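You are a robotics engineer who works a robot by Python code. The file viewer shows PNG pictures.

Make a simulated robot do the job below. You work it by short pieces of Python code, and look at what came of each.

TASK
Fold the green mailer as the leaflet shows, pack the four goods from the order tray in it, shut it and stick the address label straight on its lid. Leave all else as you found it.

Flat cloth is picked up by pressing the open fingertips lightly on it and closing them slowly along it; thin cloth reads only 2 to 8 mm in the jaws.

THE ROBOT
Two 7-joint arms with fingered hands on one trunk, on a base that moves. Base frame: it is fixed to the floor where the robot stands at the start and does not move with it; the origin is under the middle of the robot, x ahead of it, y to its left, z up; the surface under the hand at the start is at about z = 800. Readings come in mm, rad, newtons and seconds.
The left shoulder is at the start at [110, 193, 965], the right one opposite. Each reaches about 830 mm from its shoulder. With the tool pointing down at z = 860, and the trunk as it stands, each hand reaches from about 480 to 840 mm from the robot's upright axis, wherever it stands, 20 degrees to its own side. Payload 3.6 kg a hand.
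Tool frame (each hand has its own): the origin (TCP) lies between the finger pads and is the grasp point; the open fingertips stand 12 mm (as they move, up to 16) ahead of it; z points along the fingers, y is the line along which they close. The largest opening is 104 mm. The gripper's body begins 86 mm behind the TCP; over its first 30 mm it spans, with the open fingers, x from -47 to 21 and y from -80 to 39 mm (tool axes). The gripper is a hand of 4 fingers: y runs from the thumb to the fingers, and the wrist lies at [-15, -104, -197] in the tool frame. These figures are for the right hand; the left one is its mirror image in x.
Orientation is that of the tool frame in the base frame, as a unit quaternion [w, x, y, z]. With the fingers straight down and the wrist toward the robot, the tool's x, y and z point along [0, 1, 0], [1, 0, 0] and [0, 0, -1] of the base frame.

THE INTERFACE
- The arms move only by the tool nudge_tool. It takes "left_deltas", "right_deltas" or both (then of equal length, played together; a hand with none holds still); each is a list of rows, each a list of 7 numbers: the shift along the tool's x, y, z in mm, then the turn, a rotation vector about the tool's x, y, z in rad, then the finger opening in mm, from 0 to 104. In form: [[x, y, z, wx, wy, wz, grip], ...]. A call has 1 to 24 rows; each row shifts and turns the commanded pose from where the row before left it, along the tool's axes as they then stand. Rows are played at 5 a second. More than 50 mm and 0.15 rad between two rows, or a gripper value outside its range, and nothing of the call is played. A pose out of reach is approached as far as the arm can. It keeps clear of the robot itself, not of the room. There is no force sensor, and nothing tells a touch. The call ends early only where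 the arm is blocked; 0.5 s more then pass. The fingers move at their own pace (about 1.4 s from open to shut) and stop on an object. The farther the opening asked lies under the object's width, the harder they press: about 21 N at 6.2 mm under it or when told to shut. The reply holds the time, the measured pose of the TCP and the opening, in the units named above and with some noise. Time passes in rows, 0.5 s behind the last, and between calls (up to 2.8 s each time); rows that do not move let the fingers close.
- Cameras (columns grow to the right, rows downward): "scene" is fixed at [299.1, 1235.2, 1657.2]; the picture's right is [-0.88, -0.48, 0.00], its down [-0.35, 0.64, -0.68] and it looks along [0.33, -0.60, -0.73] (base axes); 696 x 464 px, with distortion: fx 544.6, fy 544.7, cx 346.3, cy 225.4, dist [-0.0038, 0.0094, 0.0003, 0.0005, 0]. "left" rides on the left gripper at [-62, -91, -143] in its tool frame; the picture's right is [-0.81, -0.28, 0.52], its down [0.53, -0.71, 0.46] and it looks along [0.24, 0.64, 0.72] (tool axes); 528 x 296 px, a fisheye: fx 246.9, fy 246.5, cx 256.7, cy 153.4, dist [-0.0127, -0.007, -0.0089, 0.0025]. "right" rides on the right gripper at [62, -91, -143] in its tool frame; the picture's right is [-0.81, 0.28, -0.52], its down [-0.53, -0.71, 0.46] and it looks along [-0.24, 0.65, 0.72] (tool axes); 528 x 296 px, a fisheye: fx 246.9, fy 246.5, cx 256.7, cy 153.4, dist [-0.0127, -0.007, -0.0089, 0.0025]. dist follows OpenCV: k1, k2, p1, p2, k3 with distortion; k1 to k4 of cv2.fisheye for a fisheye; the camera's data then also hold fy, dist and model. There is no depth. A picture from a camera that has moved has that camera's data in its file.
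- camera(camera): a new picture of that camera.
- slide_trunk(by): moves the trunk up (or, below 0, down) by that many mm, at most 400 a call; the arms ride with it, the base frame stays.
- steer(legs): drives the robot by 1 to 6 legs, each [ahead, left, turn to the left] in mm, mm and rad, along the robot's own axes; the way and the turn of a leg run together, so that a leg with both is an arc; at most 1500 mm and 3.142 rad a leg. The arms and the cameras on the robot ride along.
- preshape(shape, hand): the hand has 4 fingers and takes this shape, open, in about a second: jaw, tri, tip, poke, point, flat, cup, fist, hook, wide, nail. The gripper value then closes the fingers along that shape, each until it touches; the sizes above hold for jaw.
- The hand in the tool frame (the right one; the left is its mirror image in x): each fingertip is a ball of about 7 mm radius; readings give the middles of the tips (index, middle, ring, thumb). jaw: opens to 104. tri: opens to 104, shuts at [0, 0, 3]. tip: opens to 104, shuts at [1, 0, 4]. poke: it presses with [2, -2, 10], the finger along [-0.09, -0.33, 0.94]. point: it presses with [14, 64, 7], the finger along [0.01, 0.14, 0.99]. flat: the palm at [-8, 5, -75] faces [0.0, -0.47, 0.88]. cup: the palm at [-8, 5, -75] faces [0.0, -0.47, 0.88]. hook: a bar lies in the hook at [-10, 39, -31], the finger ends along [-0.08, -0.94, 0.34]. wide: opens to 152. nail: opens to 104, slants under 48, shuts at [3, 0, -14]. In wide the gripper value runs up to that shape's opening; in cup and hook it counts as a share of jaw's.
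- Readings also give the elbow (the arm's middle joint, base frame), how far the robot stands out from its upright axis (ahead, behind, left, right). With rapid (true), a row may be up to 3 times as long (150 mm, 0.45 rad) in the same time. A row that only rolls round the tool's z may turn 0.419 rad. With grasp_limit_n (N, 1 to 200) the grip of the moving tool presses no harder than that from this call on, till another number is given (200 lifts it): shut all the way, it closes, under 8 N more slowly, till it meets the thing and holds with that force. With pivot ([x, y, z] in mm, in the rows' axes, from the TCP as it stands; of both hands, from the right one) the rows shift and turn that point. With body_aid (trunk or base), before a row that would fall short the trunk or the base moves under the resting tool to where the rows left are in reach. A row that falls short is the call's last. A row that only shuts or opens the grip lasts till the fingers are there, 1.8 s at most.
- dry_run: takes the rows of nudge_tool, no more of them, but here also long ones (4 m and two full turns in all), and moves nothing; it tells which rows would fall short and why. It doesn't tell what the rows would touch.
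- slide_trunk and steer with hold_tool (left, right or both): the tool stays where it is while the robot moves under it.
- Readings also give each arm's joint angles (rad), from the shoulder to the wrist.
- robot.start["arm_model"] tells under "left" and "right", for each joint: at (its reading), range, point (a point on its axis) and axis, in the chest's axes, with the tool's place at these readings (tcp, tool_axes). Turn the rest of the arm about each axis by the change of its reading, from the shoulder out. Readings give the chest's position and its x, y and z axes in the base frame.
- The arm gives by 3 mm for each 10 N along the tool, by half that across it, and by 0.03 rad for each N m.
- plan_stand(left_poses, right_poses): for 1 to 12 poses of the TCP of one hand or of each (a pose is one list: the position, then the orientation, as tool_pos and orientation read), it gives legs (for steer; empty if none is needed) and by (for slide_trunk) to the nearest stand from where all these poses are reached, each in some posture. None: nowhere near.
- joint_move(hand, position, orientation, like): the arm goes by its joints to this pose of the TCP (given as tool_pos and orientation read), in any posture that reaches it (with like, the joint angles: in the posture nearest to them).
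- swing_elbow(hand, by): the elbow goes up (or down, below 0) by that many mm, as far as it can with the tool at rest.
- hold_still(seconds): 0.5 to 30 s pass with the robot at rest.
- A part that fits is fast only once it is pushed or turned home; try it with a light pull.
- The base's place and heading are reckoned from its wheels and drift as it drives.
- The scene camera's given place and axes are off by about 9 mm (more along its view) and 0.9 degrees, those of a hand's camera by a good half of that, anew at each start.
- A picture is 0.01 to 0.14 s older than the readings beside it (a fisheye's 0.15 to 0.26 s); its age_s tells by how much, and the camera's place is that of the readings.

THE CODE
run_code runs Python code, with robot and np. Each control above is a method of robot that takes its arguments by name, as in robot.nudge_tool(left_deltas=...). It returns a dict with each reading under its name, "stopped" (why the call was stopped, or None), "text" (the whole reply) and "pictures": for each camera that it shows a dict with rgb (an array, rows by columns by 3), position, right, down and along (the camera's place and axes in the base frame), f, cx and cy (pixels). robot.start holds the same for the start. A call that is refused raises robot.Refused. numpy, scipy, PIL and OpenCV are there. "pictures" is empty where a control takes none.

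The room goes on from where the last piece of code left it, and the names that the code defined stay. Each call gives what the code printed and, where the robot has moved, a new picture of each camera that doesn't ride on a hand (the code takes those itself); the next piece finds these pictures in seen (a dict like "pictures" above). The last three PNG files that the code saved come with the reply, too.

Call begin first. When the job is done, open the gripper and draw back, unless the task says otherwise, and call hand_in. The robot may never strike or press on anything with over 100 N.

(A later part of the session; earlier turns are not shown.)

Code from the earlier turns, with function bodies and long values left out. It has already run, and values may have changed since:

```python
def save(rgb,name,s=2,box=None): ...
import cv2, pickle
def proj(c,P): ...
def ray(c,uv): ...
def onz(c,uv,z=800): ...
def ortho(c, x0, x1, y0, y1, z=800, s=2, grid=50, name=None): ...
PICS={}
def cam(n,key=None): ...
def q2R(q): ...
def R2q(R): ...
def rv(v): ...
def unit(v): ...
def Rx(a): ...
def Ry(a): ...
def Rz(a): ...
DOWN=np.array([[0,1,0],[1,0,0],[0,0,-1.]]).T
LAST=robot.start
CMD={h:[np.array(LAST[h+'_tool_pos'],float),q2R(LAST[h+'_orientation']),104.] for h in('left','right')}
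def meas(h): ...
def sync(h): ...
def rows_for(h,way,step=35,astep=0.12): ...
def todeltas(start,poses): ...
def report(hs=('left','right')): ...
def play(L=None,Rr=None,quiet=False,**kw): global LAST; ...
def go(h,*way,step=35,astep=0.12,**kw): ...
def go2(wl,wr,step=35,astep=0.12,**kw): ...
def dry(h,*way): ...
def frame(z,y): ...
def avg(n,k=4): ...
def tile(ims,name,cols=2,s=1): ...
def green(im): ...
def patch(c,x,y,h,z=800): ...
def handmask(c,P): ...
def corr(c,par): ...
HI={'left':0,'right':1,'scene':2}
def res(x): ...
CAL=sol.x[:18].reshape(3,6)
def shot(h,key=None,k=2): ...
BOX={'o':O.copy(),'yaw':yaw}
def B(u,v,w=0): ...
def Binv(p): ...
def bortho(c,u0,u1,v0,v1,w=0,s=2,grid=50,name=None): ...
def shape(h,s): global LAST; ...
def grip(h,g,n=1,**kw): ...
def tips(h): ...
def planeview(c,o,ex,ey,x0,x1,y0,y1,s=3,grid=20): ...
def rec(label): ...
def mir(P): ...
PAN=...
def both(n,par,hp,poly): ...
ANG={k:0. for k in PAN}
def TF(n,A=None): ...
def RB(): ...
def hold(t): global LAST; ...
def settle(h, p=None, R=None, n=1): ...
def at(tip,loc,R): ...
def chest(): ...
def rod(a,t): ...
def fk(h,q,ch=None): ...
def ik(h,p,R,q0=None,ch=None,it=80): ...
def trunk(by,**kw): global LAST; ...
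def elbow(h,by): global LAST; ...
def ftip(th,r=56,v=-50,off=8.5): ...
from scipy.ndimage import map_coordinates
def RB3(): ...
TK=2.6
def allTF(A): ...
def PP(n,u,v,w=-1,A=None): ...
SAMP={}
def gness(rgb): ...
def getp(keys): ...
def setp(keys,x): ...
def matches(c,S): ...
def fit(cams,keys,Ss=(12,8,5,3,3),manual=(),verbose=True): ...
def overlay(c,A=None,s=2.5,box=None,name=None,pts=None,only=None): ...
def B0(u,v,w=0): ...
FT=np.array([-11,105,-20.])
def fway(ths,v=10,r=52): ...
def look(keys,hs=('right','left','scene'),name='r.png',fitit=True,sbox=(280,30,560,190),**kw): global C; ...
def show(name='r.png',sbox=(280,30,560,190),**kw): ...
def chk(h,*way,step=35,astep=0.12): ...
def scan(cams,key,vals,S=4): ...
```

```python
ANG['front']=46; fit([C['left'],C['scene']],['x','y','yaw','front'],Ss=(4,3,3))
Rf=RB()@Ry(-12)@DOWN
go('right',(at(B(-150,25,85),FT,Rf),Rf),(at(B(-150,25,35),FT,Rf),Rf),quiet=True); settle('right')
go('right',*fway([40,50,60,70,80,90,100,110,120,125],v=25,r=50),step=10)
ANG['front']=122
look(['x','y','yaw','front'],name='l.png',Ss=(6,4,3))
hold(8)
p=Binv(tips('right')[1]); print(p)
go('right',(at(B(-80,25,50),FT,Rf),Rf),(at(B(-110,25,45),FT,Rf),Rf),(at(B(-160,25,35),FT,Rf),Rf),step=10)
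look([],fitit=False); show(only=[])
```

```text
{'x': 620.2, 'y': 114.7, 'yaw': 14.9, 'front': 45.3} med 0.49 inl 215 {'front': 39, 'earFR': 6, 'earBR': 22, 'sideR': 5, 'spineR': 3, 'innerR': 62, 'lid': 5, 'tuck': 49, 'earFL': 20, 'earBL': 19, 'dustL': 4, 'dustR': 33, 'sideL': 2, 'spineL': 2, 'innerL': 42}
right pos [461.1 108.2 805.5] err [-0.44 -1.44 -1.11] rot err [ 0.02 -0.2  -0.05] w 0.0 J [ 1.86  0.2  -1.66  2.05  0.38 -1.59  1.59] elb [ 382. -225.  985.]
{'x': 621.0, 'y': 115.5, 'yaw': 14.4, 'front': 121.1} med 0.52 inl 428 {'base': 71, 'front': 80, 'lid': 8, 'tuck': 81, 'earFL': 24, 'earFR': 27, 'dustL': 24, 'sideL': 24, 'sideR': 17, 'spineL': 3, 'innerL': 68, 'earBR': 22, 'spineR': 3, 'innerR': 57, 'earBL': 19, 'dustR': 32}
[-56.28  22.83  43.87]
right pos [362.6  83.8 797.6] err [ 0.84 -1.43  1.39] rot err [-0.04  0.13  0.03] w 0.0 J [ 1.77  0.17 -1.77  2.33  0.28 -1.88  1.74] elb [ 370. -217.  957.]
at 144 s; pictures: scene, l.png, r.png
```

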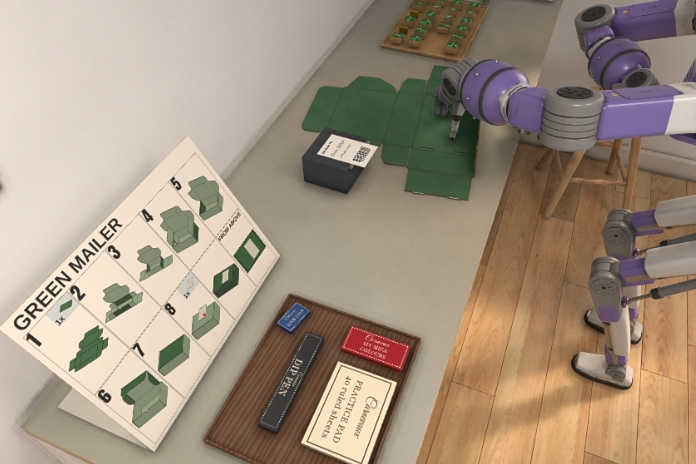

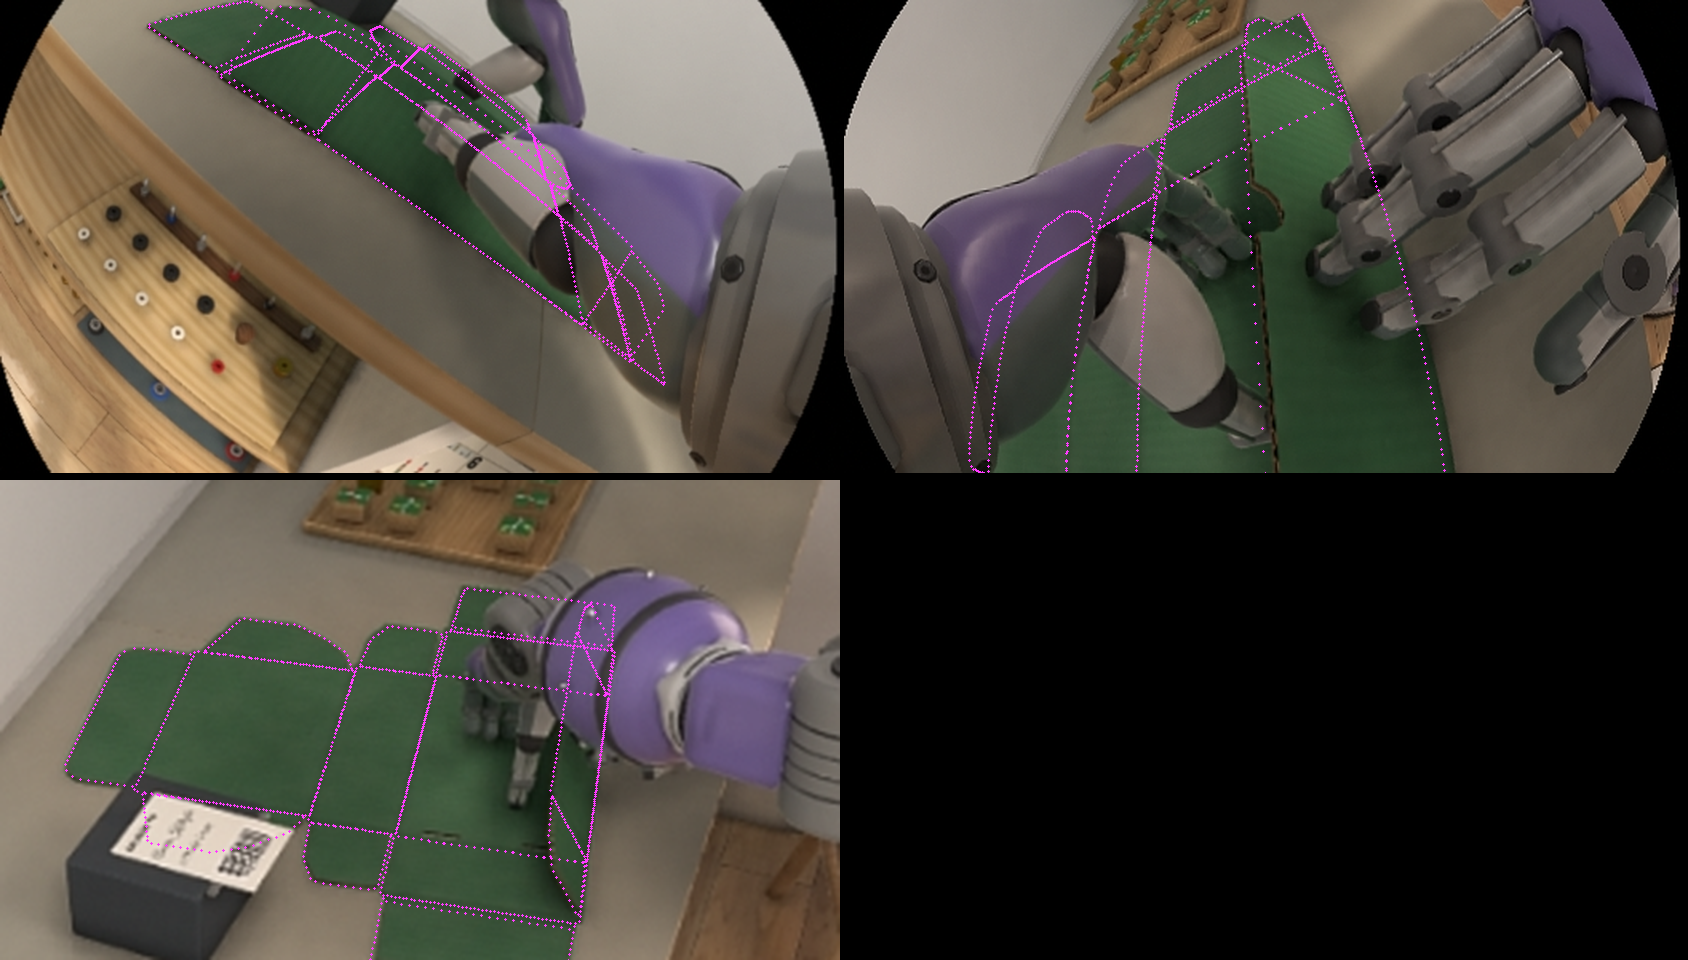

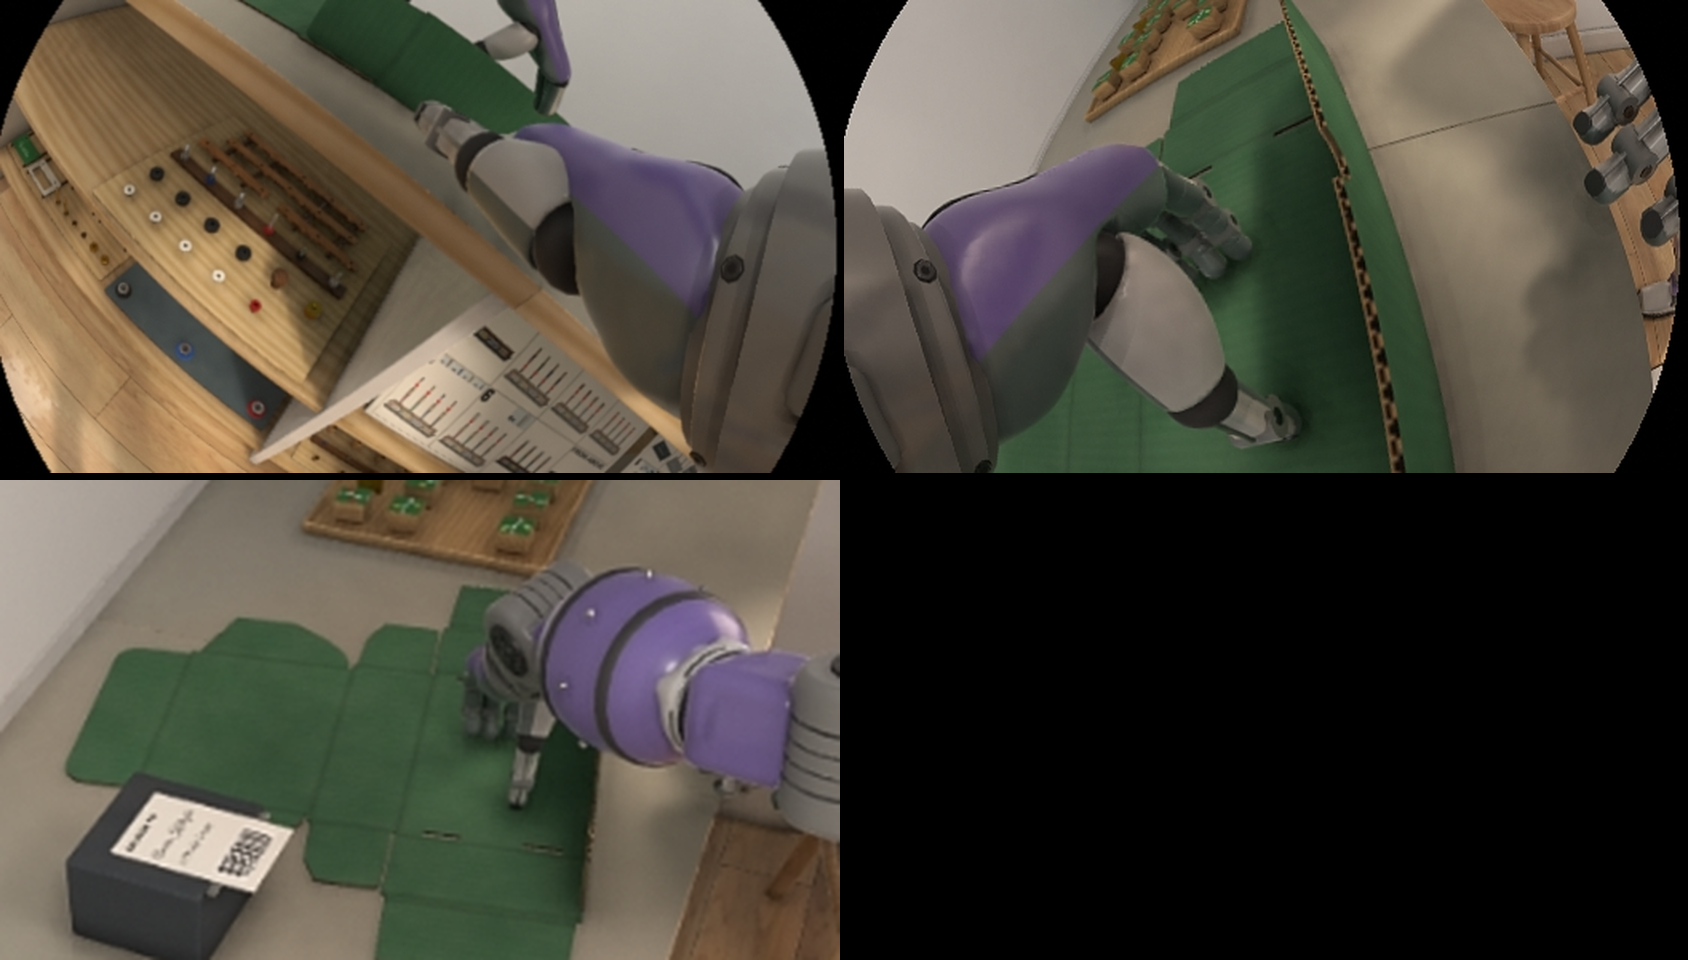

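```python
ANG['front']=97; fit([C['left'],C['scene'],C['right']],['x','y','yaw','front'],Ss=(6,4,3,3))
hold(15); look(['x','y','yaw','front'],Ss=(6,4,3,3))
```

```text
{'x': 620.9, 'y': 116.2, 'yaw': 14.3, 'front': 99.5} med 0.73 inl 280 {'base': 40, 'front': 88, 'earFR': 18, 'earBR': 22, 'sideR': 16, 'spineR': 2, 'innerR': 55, 'lid': 5, 'tuck': 49, 'earFL': 33, 'earBL': 19, 'dustL': 4, 'dustR': 32, 'sideL': 24, 'spineL': 3, 'innerL': 50}
{'x': 620.7, 'y': 116.1, 'yaw': 14.3, 'front': 99.5} med 0.75 inl 283 {'base': 41, 'front': 89, 'earFL': 33, 'sideL': 24, 'spineL': 3, 'innerL': 50, 'earFR': 18, 'earBR': 21, 'sideR': 16, 'spineR': 2, 'innerR': 56, 'lid': 5, 'tuck': 49, 'earBL': 19, 'dustL': 4, 'dustR': 32}
at 159 s; pictures: scene, r.png
```

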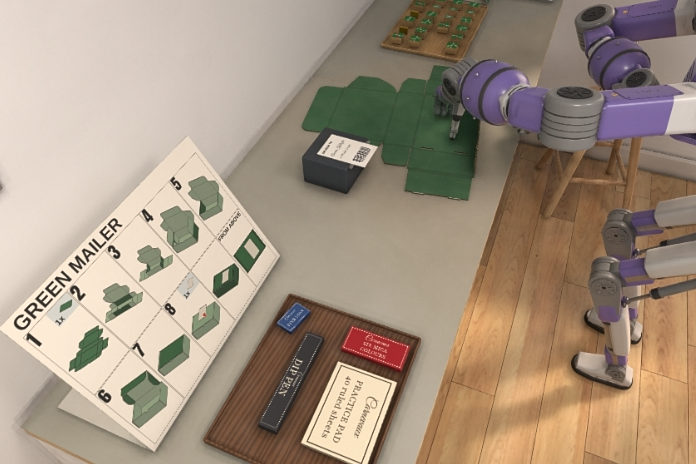

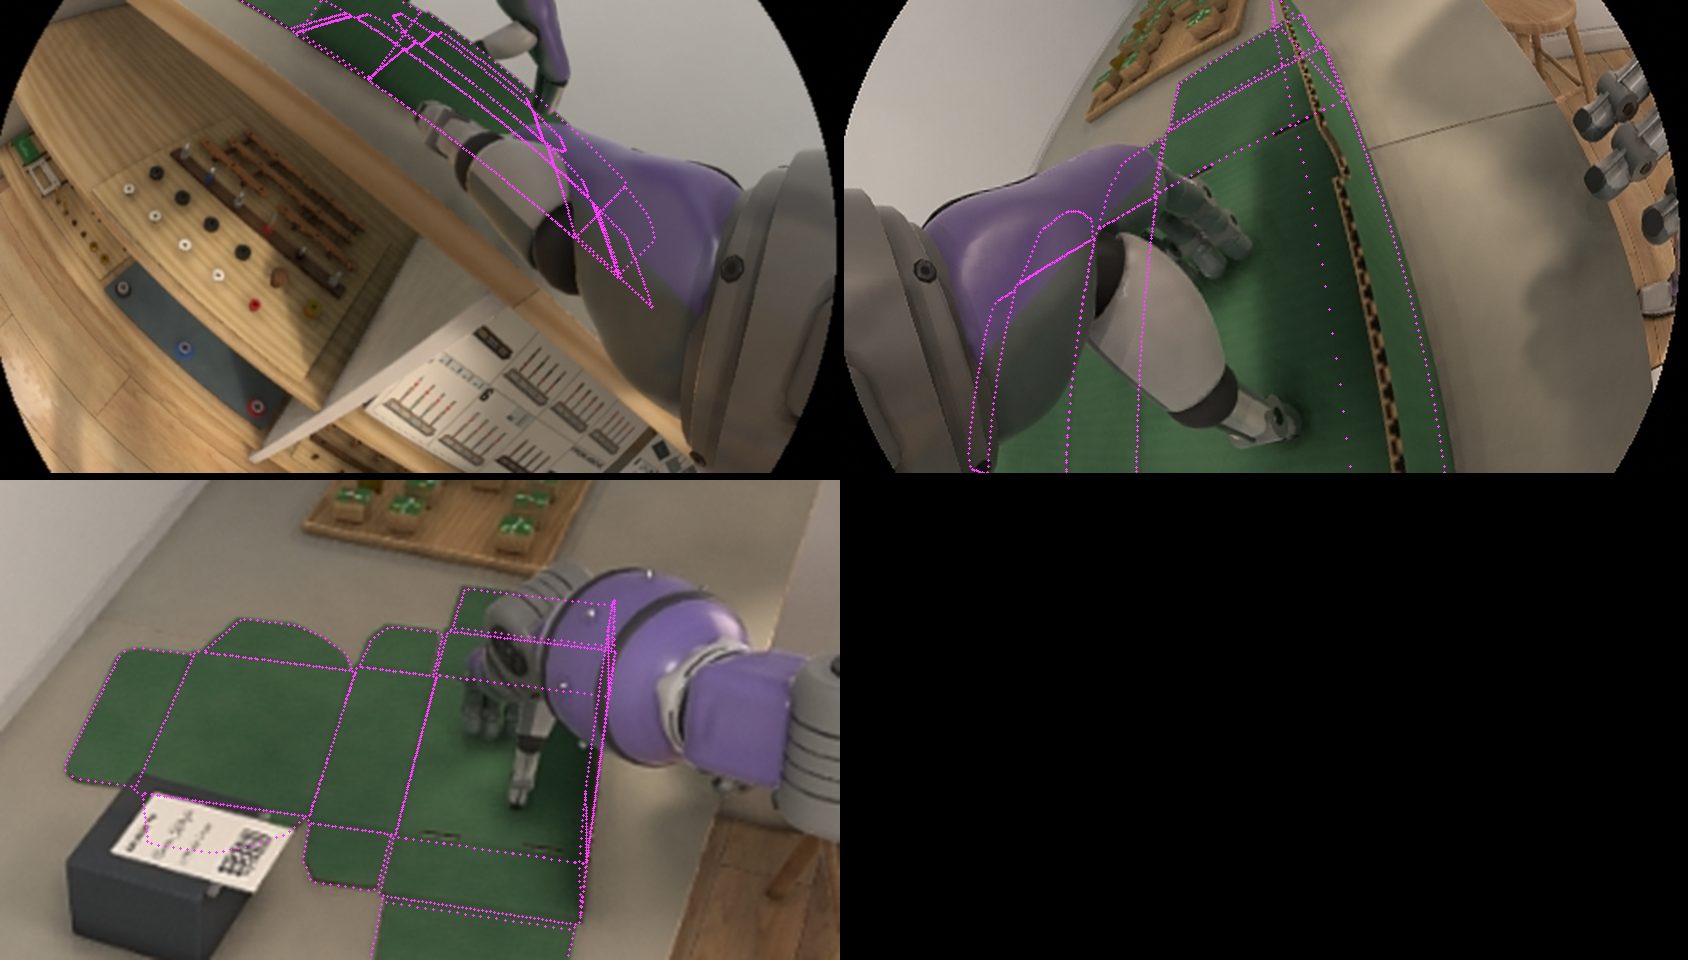

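```python
def inpoly(poly,xy):
    Q=np.array(poly,float); x,y=xy[:,0],xy[:,1]; ins=np.zeros(len(xy),bool)
    for a,b in zip(Q,np.roll(Q,-1,0)):
        if a[1]!=b[1]: ins^=((a[1]>y)!=(b[1]>y))&(x<(b[0]-a[0])*(y-a[1])/(b[1]-a[1])+a[0])
    return ins
FREE={}
for n in PAN:
    p,m,_=SAMP[n]; fr=np.ones(len(p),bool)
    for o in PAN:
        if o!=n and (PAN[o][0]==n or PAN[n][0]==o): fr&=~inpoly(PAN[o][3],(p+m*1.0)[:,:2])
    FREE[n]=fr
def visible(cp,P,T,skip=None):
    ok=np.ones(len(P),bool)
    for o in PAN:
        if o==skip: continue
        R,t=T[o]; a=(cp-t)@R+[0,0,1.3]; b=(P-t)@R+[0,0,1.3]; s=a[2]/(a[2]-b[:,2]+1e-9); q=a+(b-a)*s[:,None]
        ok&=~((s>0)&(s<1)&(np.abs(b[:,2])>2.5)&inpoly(PAN[o][3],q[:,:2]))
    return ok
def matches(c,S):
    T=allTF(ANG); H,W=c['rgb'].shape[:2]; mask=np.zeros((H*2,W*2),np.uint8); out=[]
    if 'g' not in c: c['g']=gness(c['rgb'])
    info=[]
    for n in PAN:
        R,t=T[n]; p,m,tg=SAMP[n]; w=0 if (c['position']-t)@R[:,2]>0 else -TK
        pl=p+[0,0,w]; P=pl@R.T+t; uv=proj(c,P); ok=uv[:,0]>-5000
        if ok.sum()>2: cv2.fillPoly(mask,[np.round(uv[ok]*2+.5).astype(np.int32)],1)
        d=proj(c,P+tg@R.T)-uv; d/=np.linalg.norm(d,axis=1)[:,None]+1e-9; nn=np.c_[d[:,1],-d[:,0]]
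        dm=((proj(c,P+m@R.T)-uv)*nn).sum(1); nn*=np.sign(dm)[:,None]
        wid=((proj(c,P+R[:,2]*(-TK if w==0 else TK))-uv)*nn).sum(1)
        info.append((n,pl,uv,nn,FREE[n]&(wid>1.2)&(np.abs(dm)>0.08),visible(c['position'],P,T,n)))
    ss=np.arange(-S-1.5,S+1.51,0.5)
    for n,pl,uv,nn,cut,vis in info:
        ok=vis&(uv[:,0]>3)&(uv[:,0]<W-4)&(uv[:,1]>3)&(uv[:,1]<H-4); sil=np.ones(len(uv),bool)
        for k in(2,4):
            q=np.clip(np.round((uv+nn*k)*2+.5).astype(int),0,[2*W-1,2*H-1]); sil&=mask[q[:,1],q[:,0]]==0
        ok&=sil|cut
        if c['model']=='fisheye': ok&=np.hypot(uv[:,0]-c['cx'],uv[:,1]-c['cy'])<250
        if not ok.any(): continue
        pl,uv,nn=pl[ok],uv[ok],nn[ok]; Q=uv[:,None]+ss[None,:,None]*nn[:,None]
        g=map_coordinates(c['g'],[Q[...,1],Q[...,0]],order=1,mode='nearest'); gr=g[:,:-6]-g[:,6:]; s2=ss[3:-3]
        sc=gr*(1-0.3*(s2/S)**2); i=sc.argmax(1); ok=gr[np.arange(len(i)),i]>0.45
        wgt=np.clip(gr,0,None)**4*(np.abs(s2[None]-s2[i][:,None])<=2); off=(wgt*s2).sum(1)/(wgt.sum(1)+1e-9)
        if ok.any(): out.append((n,pl[ok],(uv+nn*off[:,None])[ok],nn[ok]))
    return out
ANG['front']=92; fit(list(C.values()),['x','y','yaw','front'],Ss=(8,5,4,3,3)); fit([C['left']],['x','y','yaw','front'],Ss=(4,3,3)); show()
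```

```text
{'x': 620.4, 'y': 114.8, 'yaw': 14.7, 'front': 92.5} med 0.73 inl 299 {'base': 38, 'front': 114, 'earFL': 33, 'sideL': 25, 'spineL': 3, 'innerL': 51, 'earFR': 20, 'earBR': 21, 'sideR': 16, 'spineR': 2, 'innerR': 48, 'lid': 5, 'tuck': 49, 'earBL': 19, 'dustL': 3, 'dustR': 33}
{'x': 619.4, 'y': 117.2, 'yaw': 14.9, 'front': 92.7} med 0.41 inl 119 {'base': 7, 'front': 67, 'earFR': 21, 'earBR': 3, 'sideR': 15, 'spineR': 1, 'innerR': 31}
at 159 s; pictures: r.png
```

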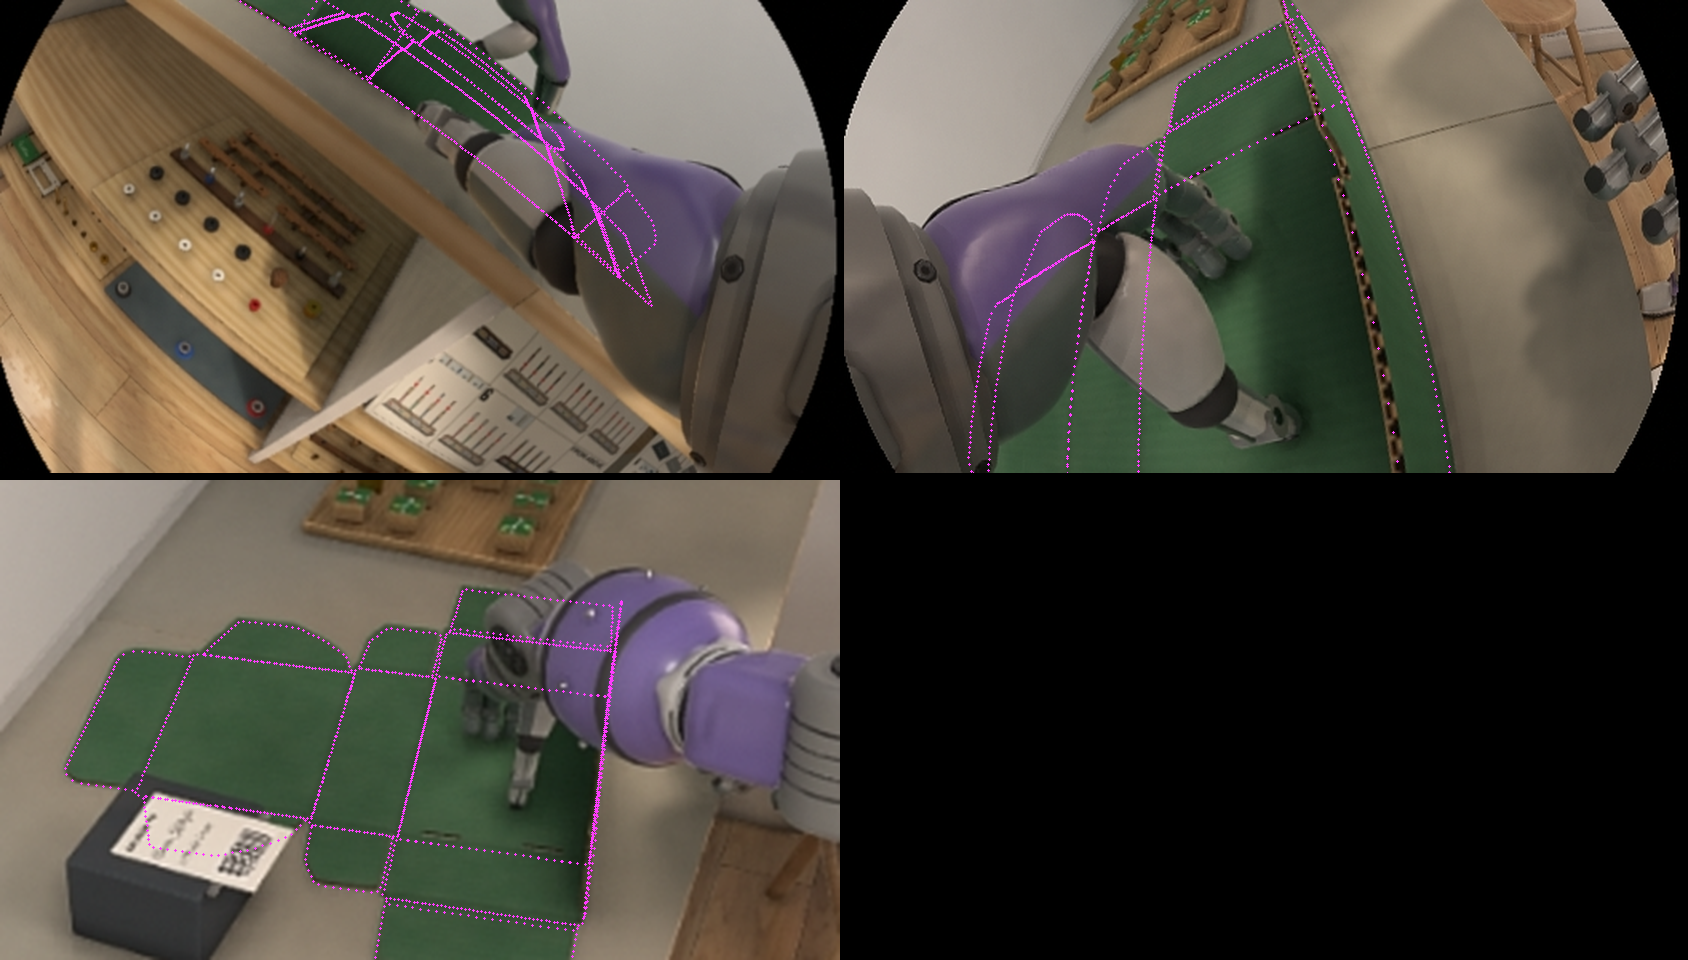

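```python
BOX['o'][:2]=[620.4,114.8]; BOX['yaw']=14.7
go('left',(CMD['left'][0]+[0,0,30],None),quiet=True,step=10); sync('left')
go('left',(B(0,60,130),None),(B(-60,230,130),RB()@Rz(-45)@Ry(-10)@DOWN,104))
go('right',(at(B(-160,0,130),FT,Rf),Rf),quiet=True)
shape('right','jaw'); hold(0.5); sync('right')
Rp=RB()@DOWN
chk('right',(B(-77,0,130),Rp,50),(B(-77,0,45),Rp,50),(B0(-100,0,45),Rz(5.35)@DOWN))
go('right',(B(-77,5,130),Rp,50),(B(-77,5,95),Rp,50),quiet=True); settle('right')
go('right',(B(-76,5,45),Rp,50),step=15)
look(['x','y','yaw','front'],Ss=(4,3,3))
```

```text
left pos [504.2 321.4 930.7] err [ 0.2  -0.65 -1.9 ] rot err [ 0.19  0.28 -0.14] w 96.3 J [-0.57  1.61  1.23  1.99  1.69 -0.82 -0.1 ] elb [ 121.  502. 1087.]
chk right ok [ 1.98  0.17 -1.51  1.88  0.76 -1.65  1.54] elbow [ 393. -216. 1026.]
right pos [541.1 101.1 846.5] err [-4.52  0.75 -1.1 ] rot err [ 0.19  0.43 -0.16] w 49.1 J [ 2.03  0.2  -1.54  1.69  0.84 -1.39  1.29] elb [ 395. -227. 1041.]
{'x': 622.9, 'y': 113.7, 'yaw': 14.9, 'front': 94.1} med 0.56 inl 683 {'base': 71, 'front': 148, 'back': 3, 'lid': 17, 'tuck': 119, 'earFL': 75, 'earFR': 32, 'earBL': 55, 'dustL': 26, 'sideL': 40, 'sideR': 20, 'spineL': 6, 'innerL': 108, 'innerR': 49, 'earBR': 39, 'dustR': 62, 'spineR': 1}
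at 175 s; pictures: scene, r.png
```

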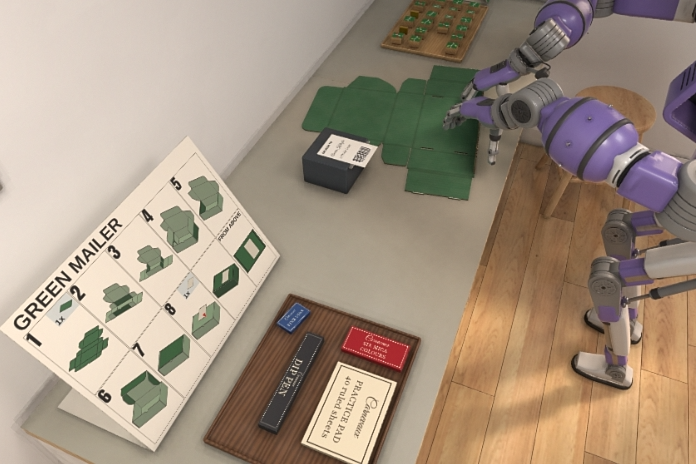

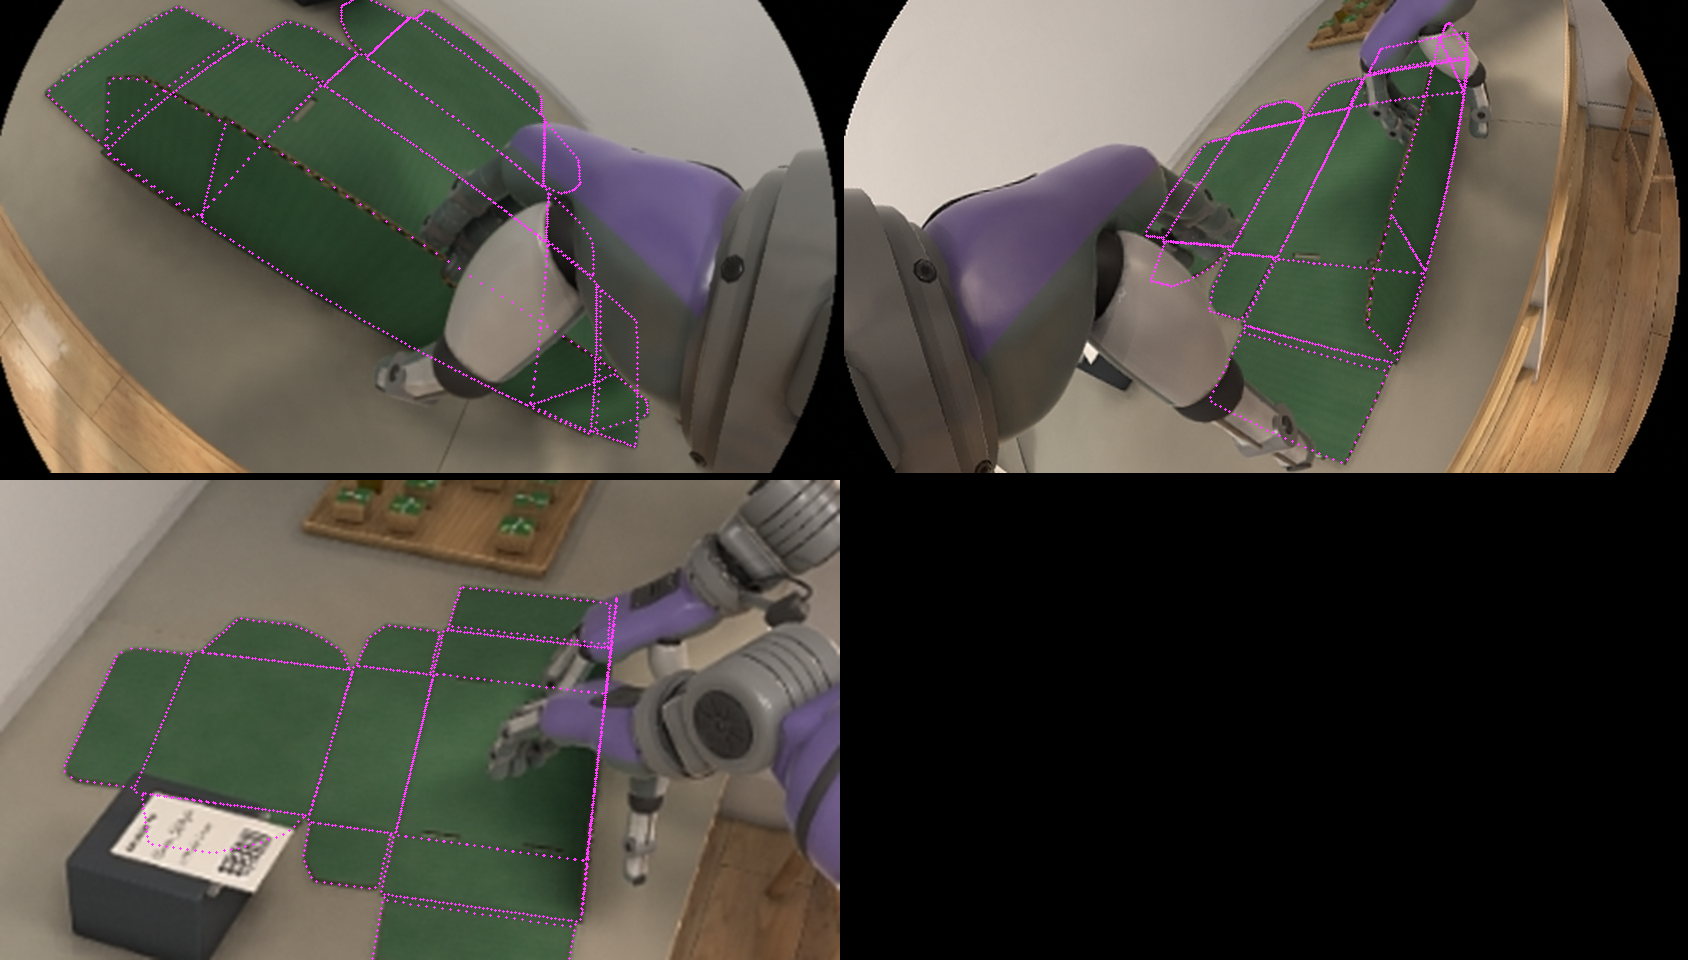

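```python
go('right',(CMD['right'][0]+RB()@np.array([6,0,0]),None),quiet=True)
grip('right',0,2,grasp_limit_n=14); print(LAST['right_width'],LAST['right_fingertips'])
def carry(h,o1,yaw1,lift=0,n=12,**kw):
    p,R,g=CMD[h]; pl=Binv(p); Rl=RB().T@R; o0=BOX['o'].copy(); y0=BOX['yaw']; way=[]
    for i in range(1,n+1):
        t=i/n; Rb=Rz(y0+(yaw1-y0)*t); way.append((o0+(o1-o0)*t+Rb@pl+[0,0,lift*min(1,3*t,3*(1-t))],Rb@Rl))
    go(h,*way,**kw); BOX['o']=np.array(o1,float); BOX['yaw']=yaw1
carry('right',B0(-25,0,0.4),5.35,lift=2)
grip('right',50,2)
look(['x','y','yaw','front'])
```

```text
0.0 [[5.8, 4.3, 4.4], [-10.3, 4.5, 4.0], [-28.1, 4.5, 1.4], [0.0, -9.3, 2.6]]
right pos [488.  104.9 849.5] err [-3.46  0.44  1.9 ] rot err [-0.01  0.32 -0.33] w 0.0 J [ 2.04  0.14 -1.56  1.85  0.81 -1.62  1.59] elb [ 393. -209. 1042.]
{'x': 562.8, 'y': 99.3, 'yaw': 2.5, 'front': 90.4} med 0.51 inl 660 {'base': 45, 'front': 119, 'back': 3, 'lid': 14, 'tuck': 132, 'earFL': 57, 'earFR': 37, 'earBL': 53, 'dustL': 63, 'sideL': 38, 'sideR': 14, 'spineL': 6, 'innerL': 109, 'innerR': 54, 'earBR': 35, 'dustR': 63, 'spineR': 1}
at 190 s; pictures: scene, r.png
```

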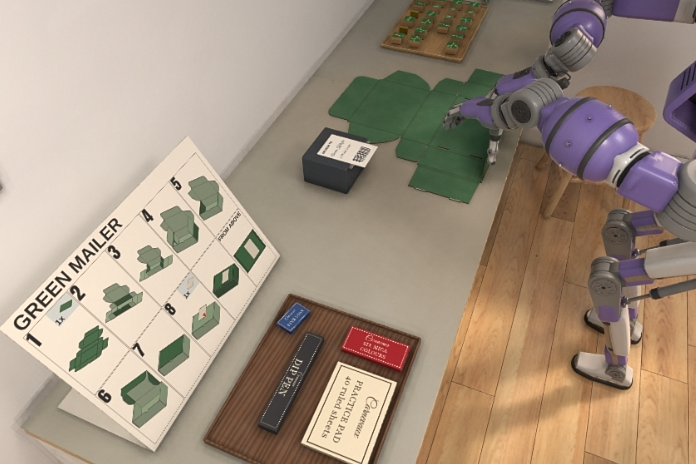

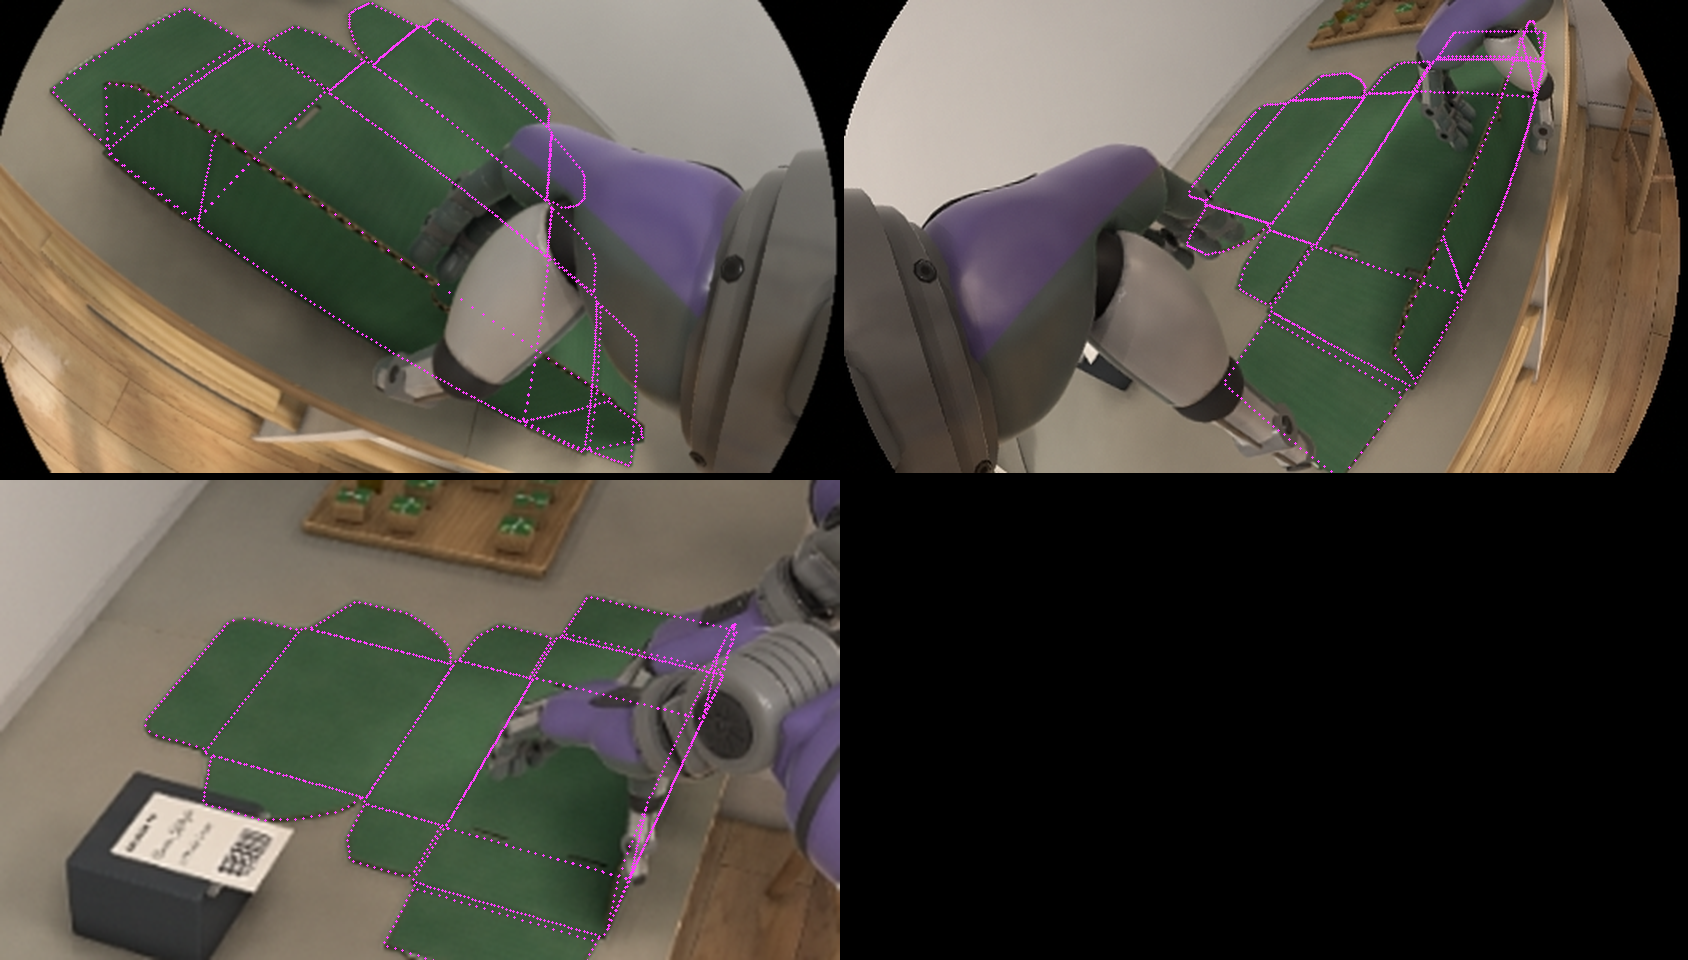

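```python
go('right',(CMD['right'][0]+[0,0,80],None,104),(B(-60,-200,150),RB()@Rz(30)@DOWN),grasp_limit_n=200)
s=PICS['s0']
print('toes',onz(s,[[571,360],[584,320]],30)); print('stool feet',onz(s,[[547,216],[537,168],[628,225]],0)); print('seat',onz(s,[[612,110]],600),onz(s,[[612,110]],500))
print('tray',onz(s,[[380,44],[462,61]],812))
print(LAST['stands out'],LAST['robot x, y, heading'])
c=shot('right'); save(c['rgb'],'r.png',2.5); save(shot('scene')['rgb'],'s.png',3,(440,0,696,420))
```

```text
right pos [ 506.1 -103.7  954.2] err [-5.62 -0.53  1.6 ] rot err [ 0.26 -0.01 -0.18] w 99.2 J [ 2.12  0.91 -1.26  2.1   1.31 -1.29  0.64] elb [ 300. -421. 1077.]
toes [[ 94.57 115.21  30.  ]
 [ 89.53 -61.25  30.  ]]
stool feet [[ 328.47 -532.57    0.  ]
 [ 444.35 -812.8     0.  ]
 [  23.48 -633.      0.  ]]
seat [[ 253.37 -458.86  600.  ]] [[ 248.58 -620.07  500.  ]]
tray [[ 944.52 -151.71  812.  ]
 [ 689.91 -170.56  812.  ]]
[585.0, 283.0, 566.0, 491.0] [1.5, 3.1, -0.007]
at 198 s; pictures: scene, r.png, s.png
```

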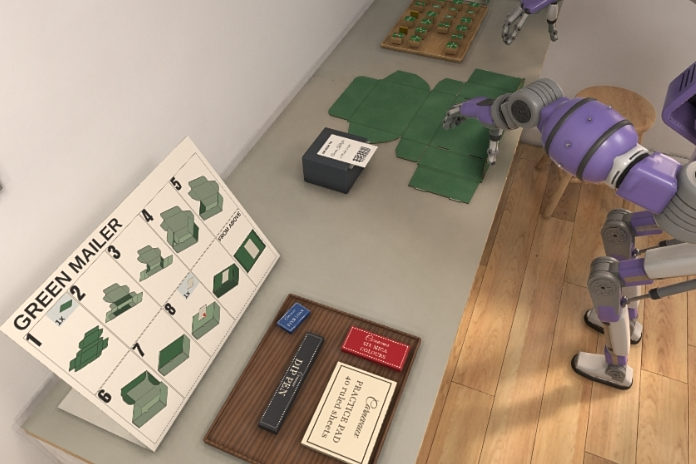

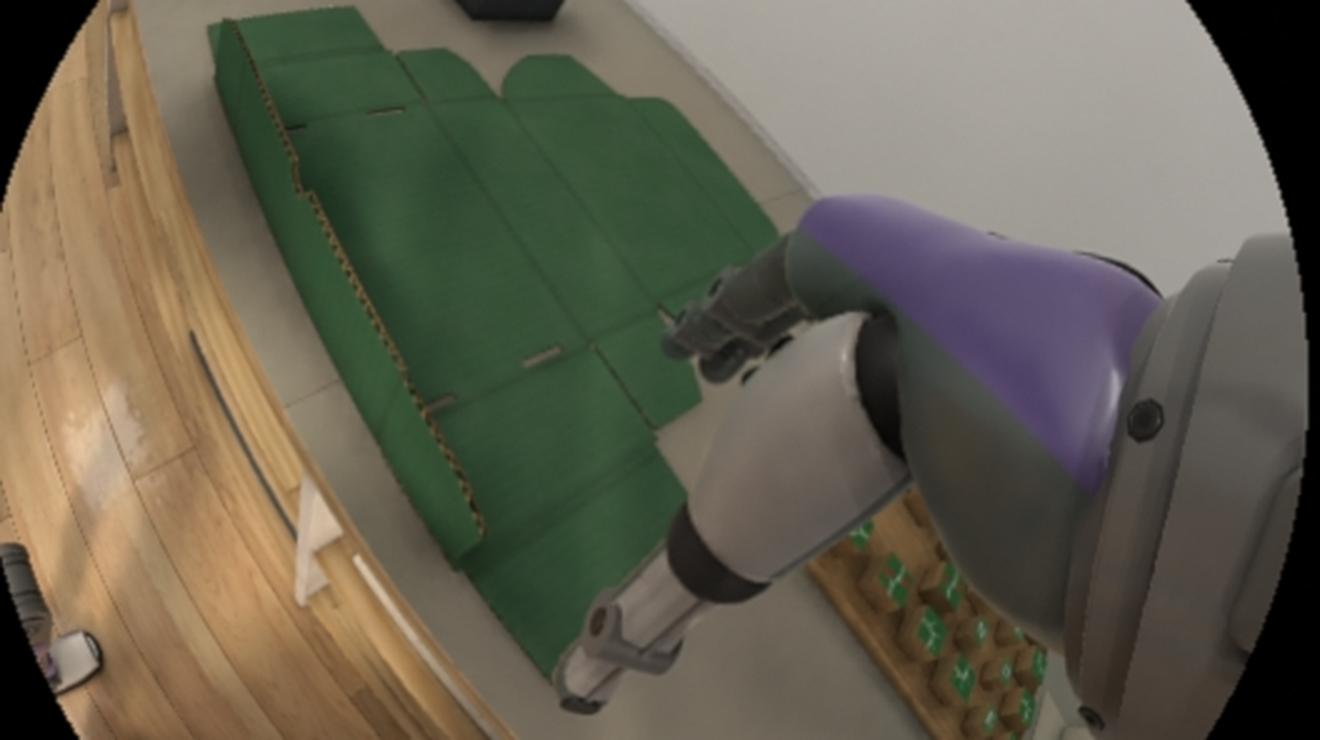

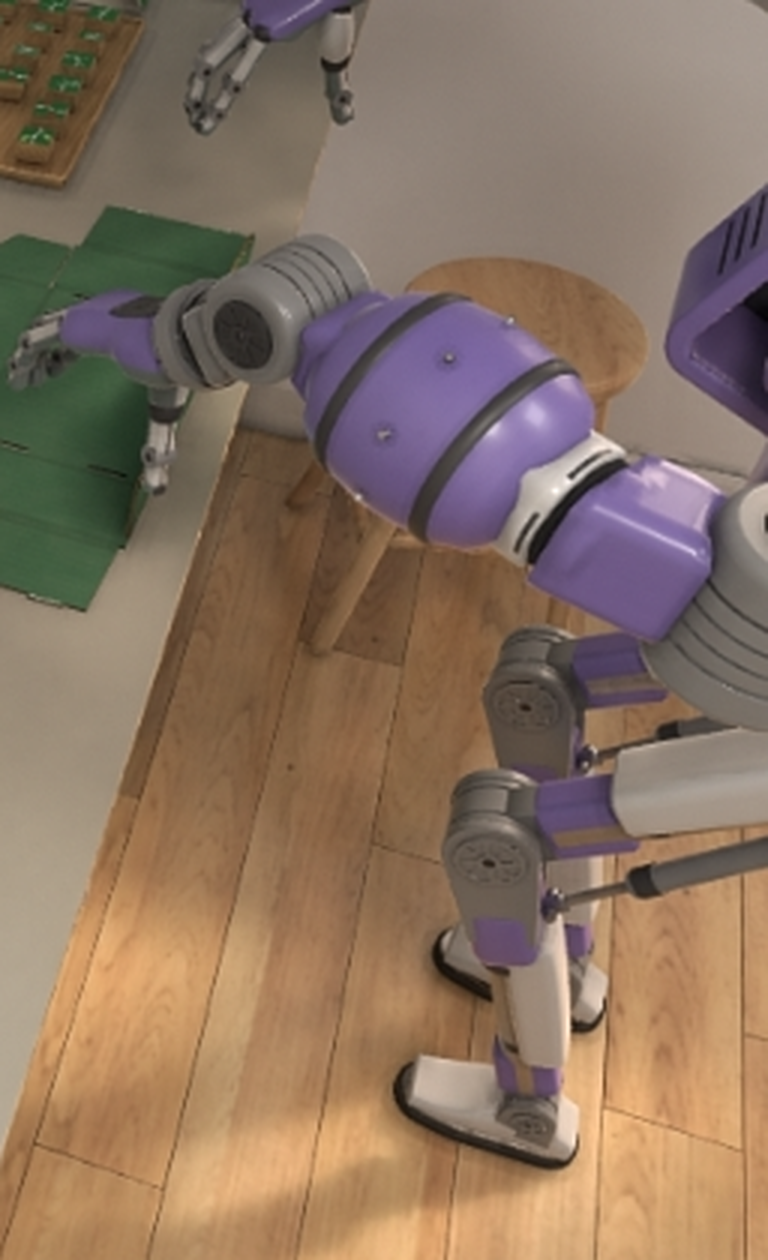

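```python
def steer(legs,**kw):
    global LAST
    LAST=robot.steer(legs=legs,**kw); print('steer',LAST['stopped'],LAST['robot x, y, heading']); sync('left'); sync('right')
steer([[108,75,0.05]])
SC={'R':np.eye(3),'t':np.zeros(3)}   # scene camera -> odometry frame
def shot(h,key=None,k=2):
    c=avg(h,k); c=corr(c,CAL[HI[h]]); c['hand']=h
    if h=='scene':
        c['position']=SC['R']@c['position']+SC['t']
        for a in('right','down','along'): c[a]=SC['R']@c[a]
    if key: PICS[key]=c
    return c
def rereg(keys=()):
    global C
    C={h:shot(h) for h in('right','left','scene')}
    o0,y0=BOX['o'].copy(),BOX['yaw']
    fit([C['scene']],['x','y','yaw']); os_,ys=BOX['o'].copy(),BOX['yaw']
    fit([C['left'],C['right']],['x','y','yaw']+list(keys)); dR=Rz(BOX['yaw']-ys)
    SC['R']=dR@SC['R']; SC['t']=dR@(SC['t']-os_)+BOX['o']
    C['scene']=shot('scene'); show()
rereg(['front']); report(); print(chest())
```

```text
steer None [101.1, 76.6, 0.046]
{'x': 562.6, 'y': 99.5, 'yaw': 3.0} med 0.51 inl 227 {'base': 3, 'front': 8, 'back': 1, 'lid': 5, 'tuck': 49, 'earFL': 1, 'earFR': 18, 'earBL': 19, 'earBR': 19, 'dustL': 18, 'dustR': 32, 'sideL': 4, 'sideR': 14, 'spineL': 2, 'spineR': 1, 'innerL': 44, 'innerR': 35}
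{'x': 563.9, 'y': 99.8, 'yaw': 2.4, 'front': 92.3} med 0.64 inl 408 {'base': 65, 'front': 62, 'back': 3, 'lid': 10, 'tuck': 72, 'earFL': 31, 'earBL': 38, 'earBR': 24, 'dustL': 66, 'dustR': 36, 'sideL': 27, 'sideR': 4, 'spineL': 4, 'spineR': 2, 'innerL': 86, 'innerR': 12, 'earFR': 11}
left pos [593.6 421.6 930. ] err [0. 0. 0.] rot err [0. 0. 0.] w 96.3 J [-0.56  1.61  1.24  1.99  1.69 -0.83 -0.1 ] elb [ 205.  586. 1085.]
right pos [616.1  -2.  954.2] err [0. 0. 0.] rot err [0. 0. 0.] w 99.2 J [ 2.12  0.9  -1.26  2.1   1.31 -1.3   0.64] elb [ 427. -331. 1074.]
(array([ 174.9,   79.9, 1087.9]), array([[ 0.83, -0.05,  0.56],
       [ 0.04,  1.  ,  0.03],
       [-0.56, -0.  ,  0.83]]))
at 208 s; pictures: scene, r.png
```

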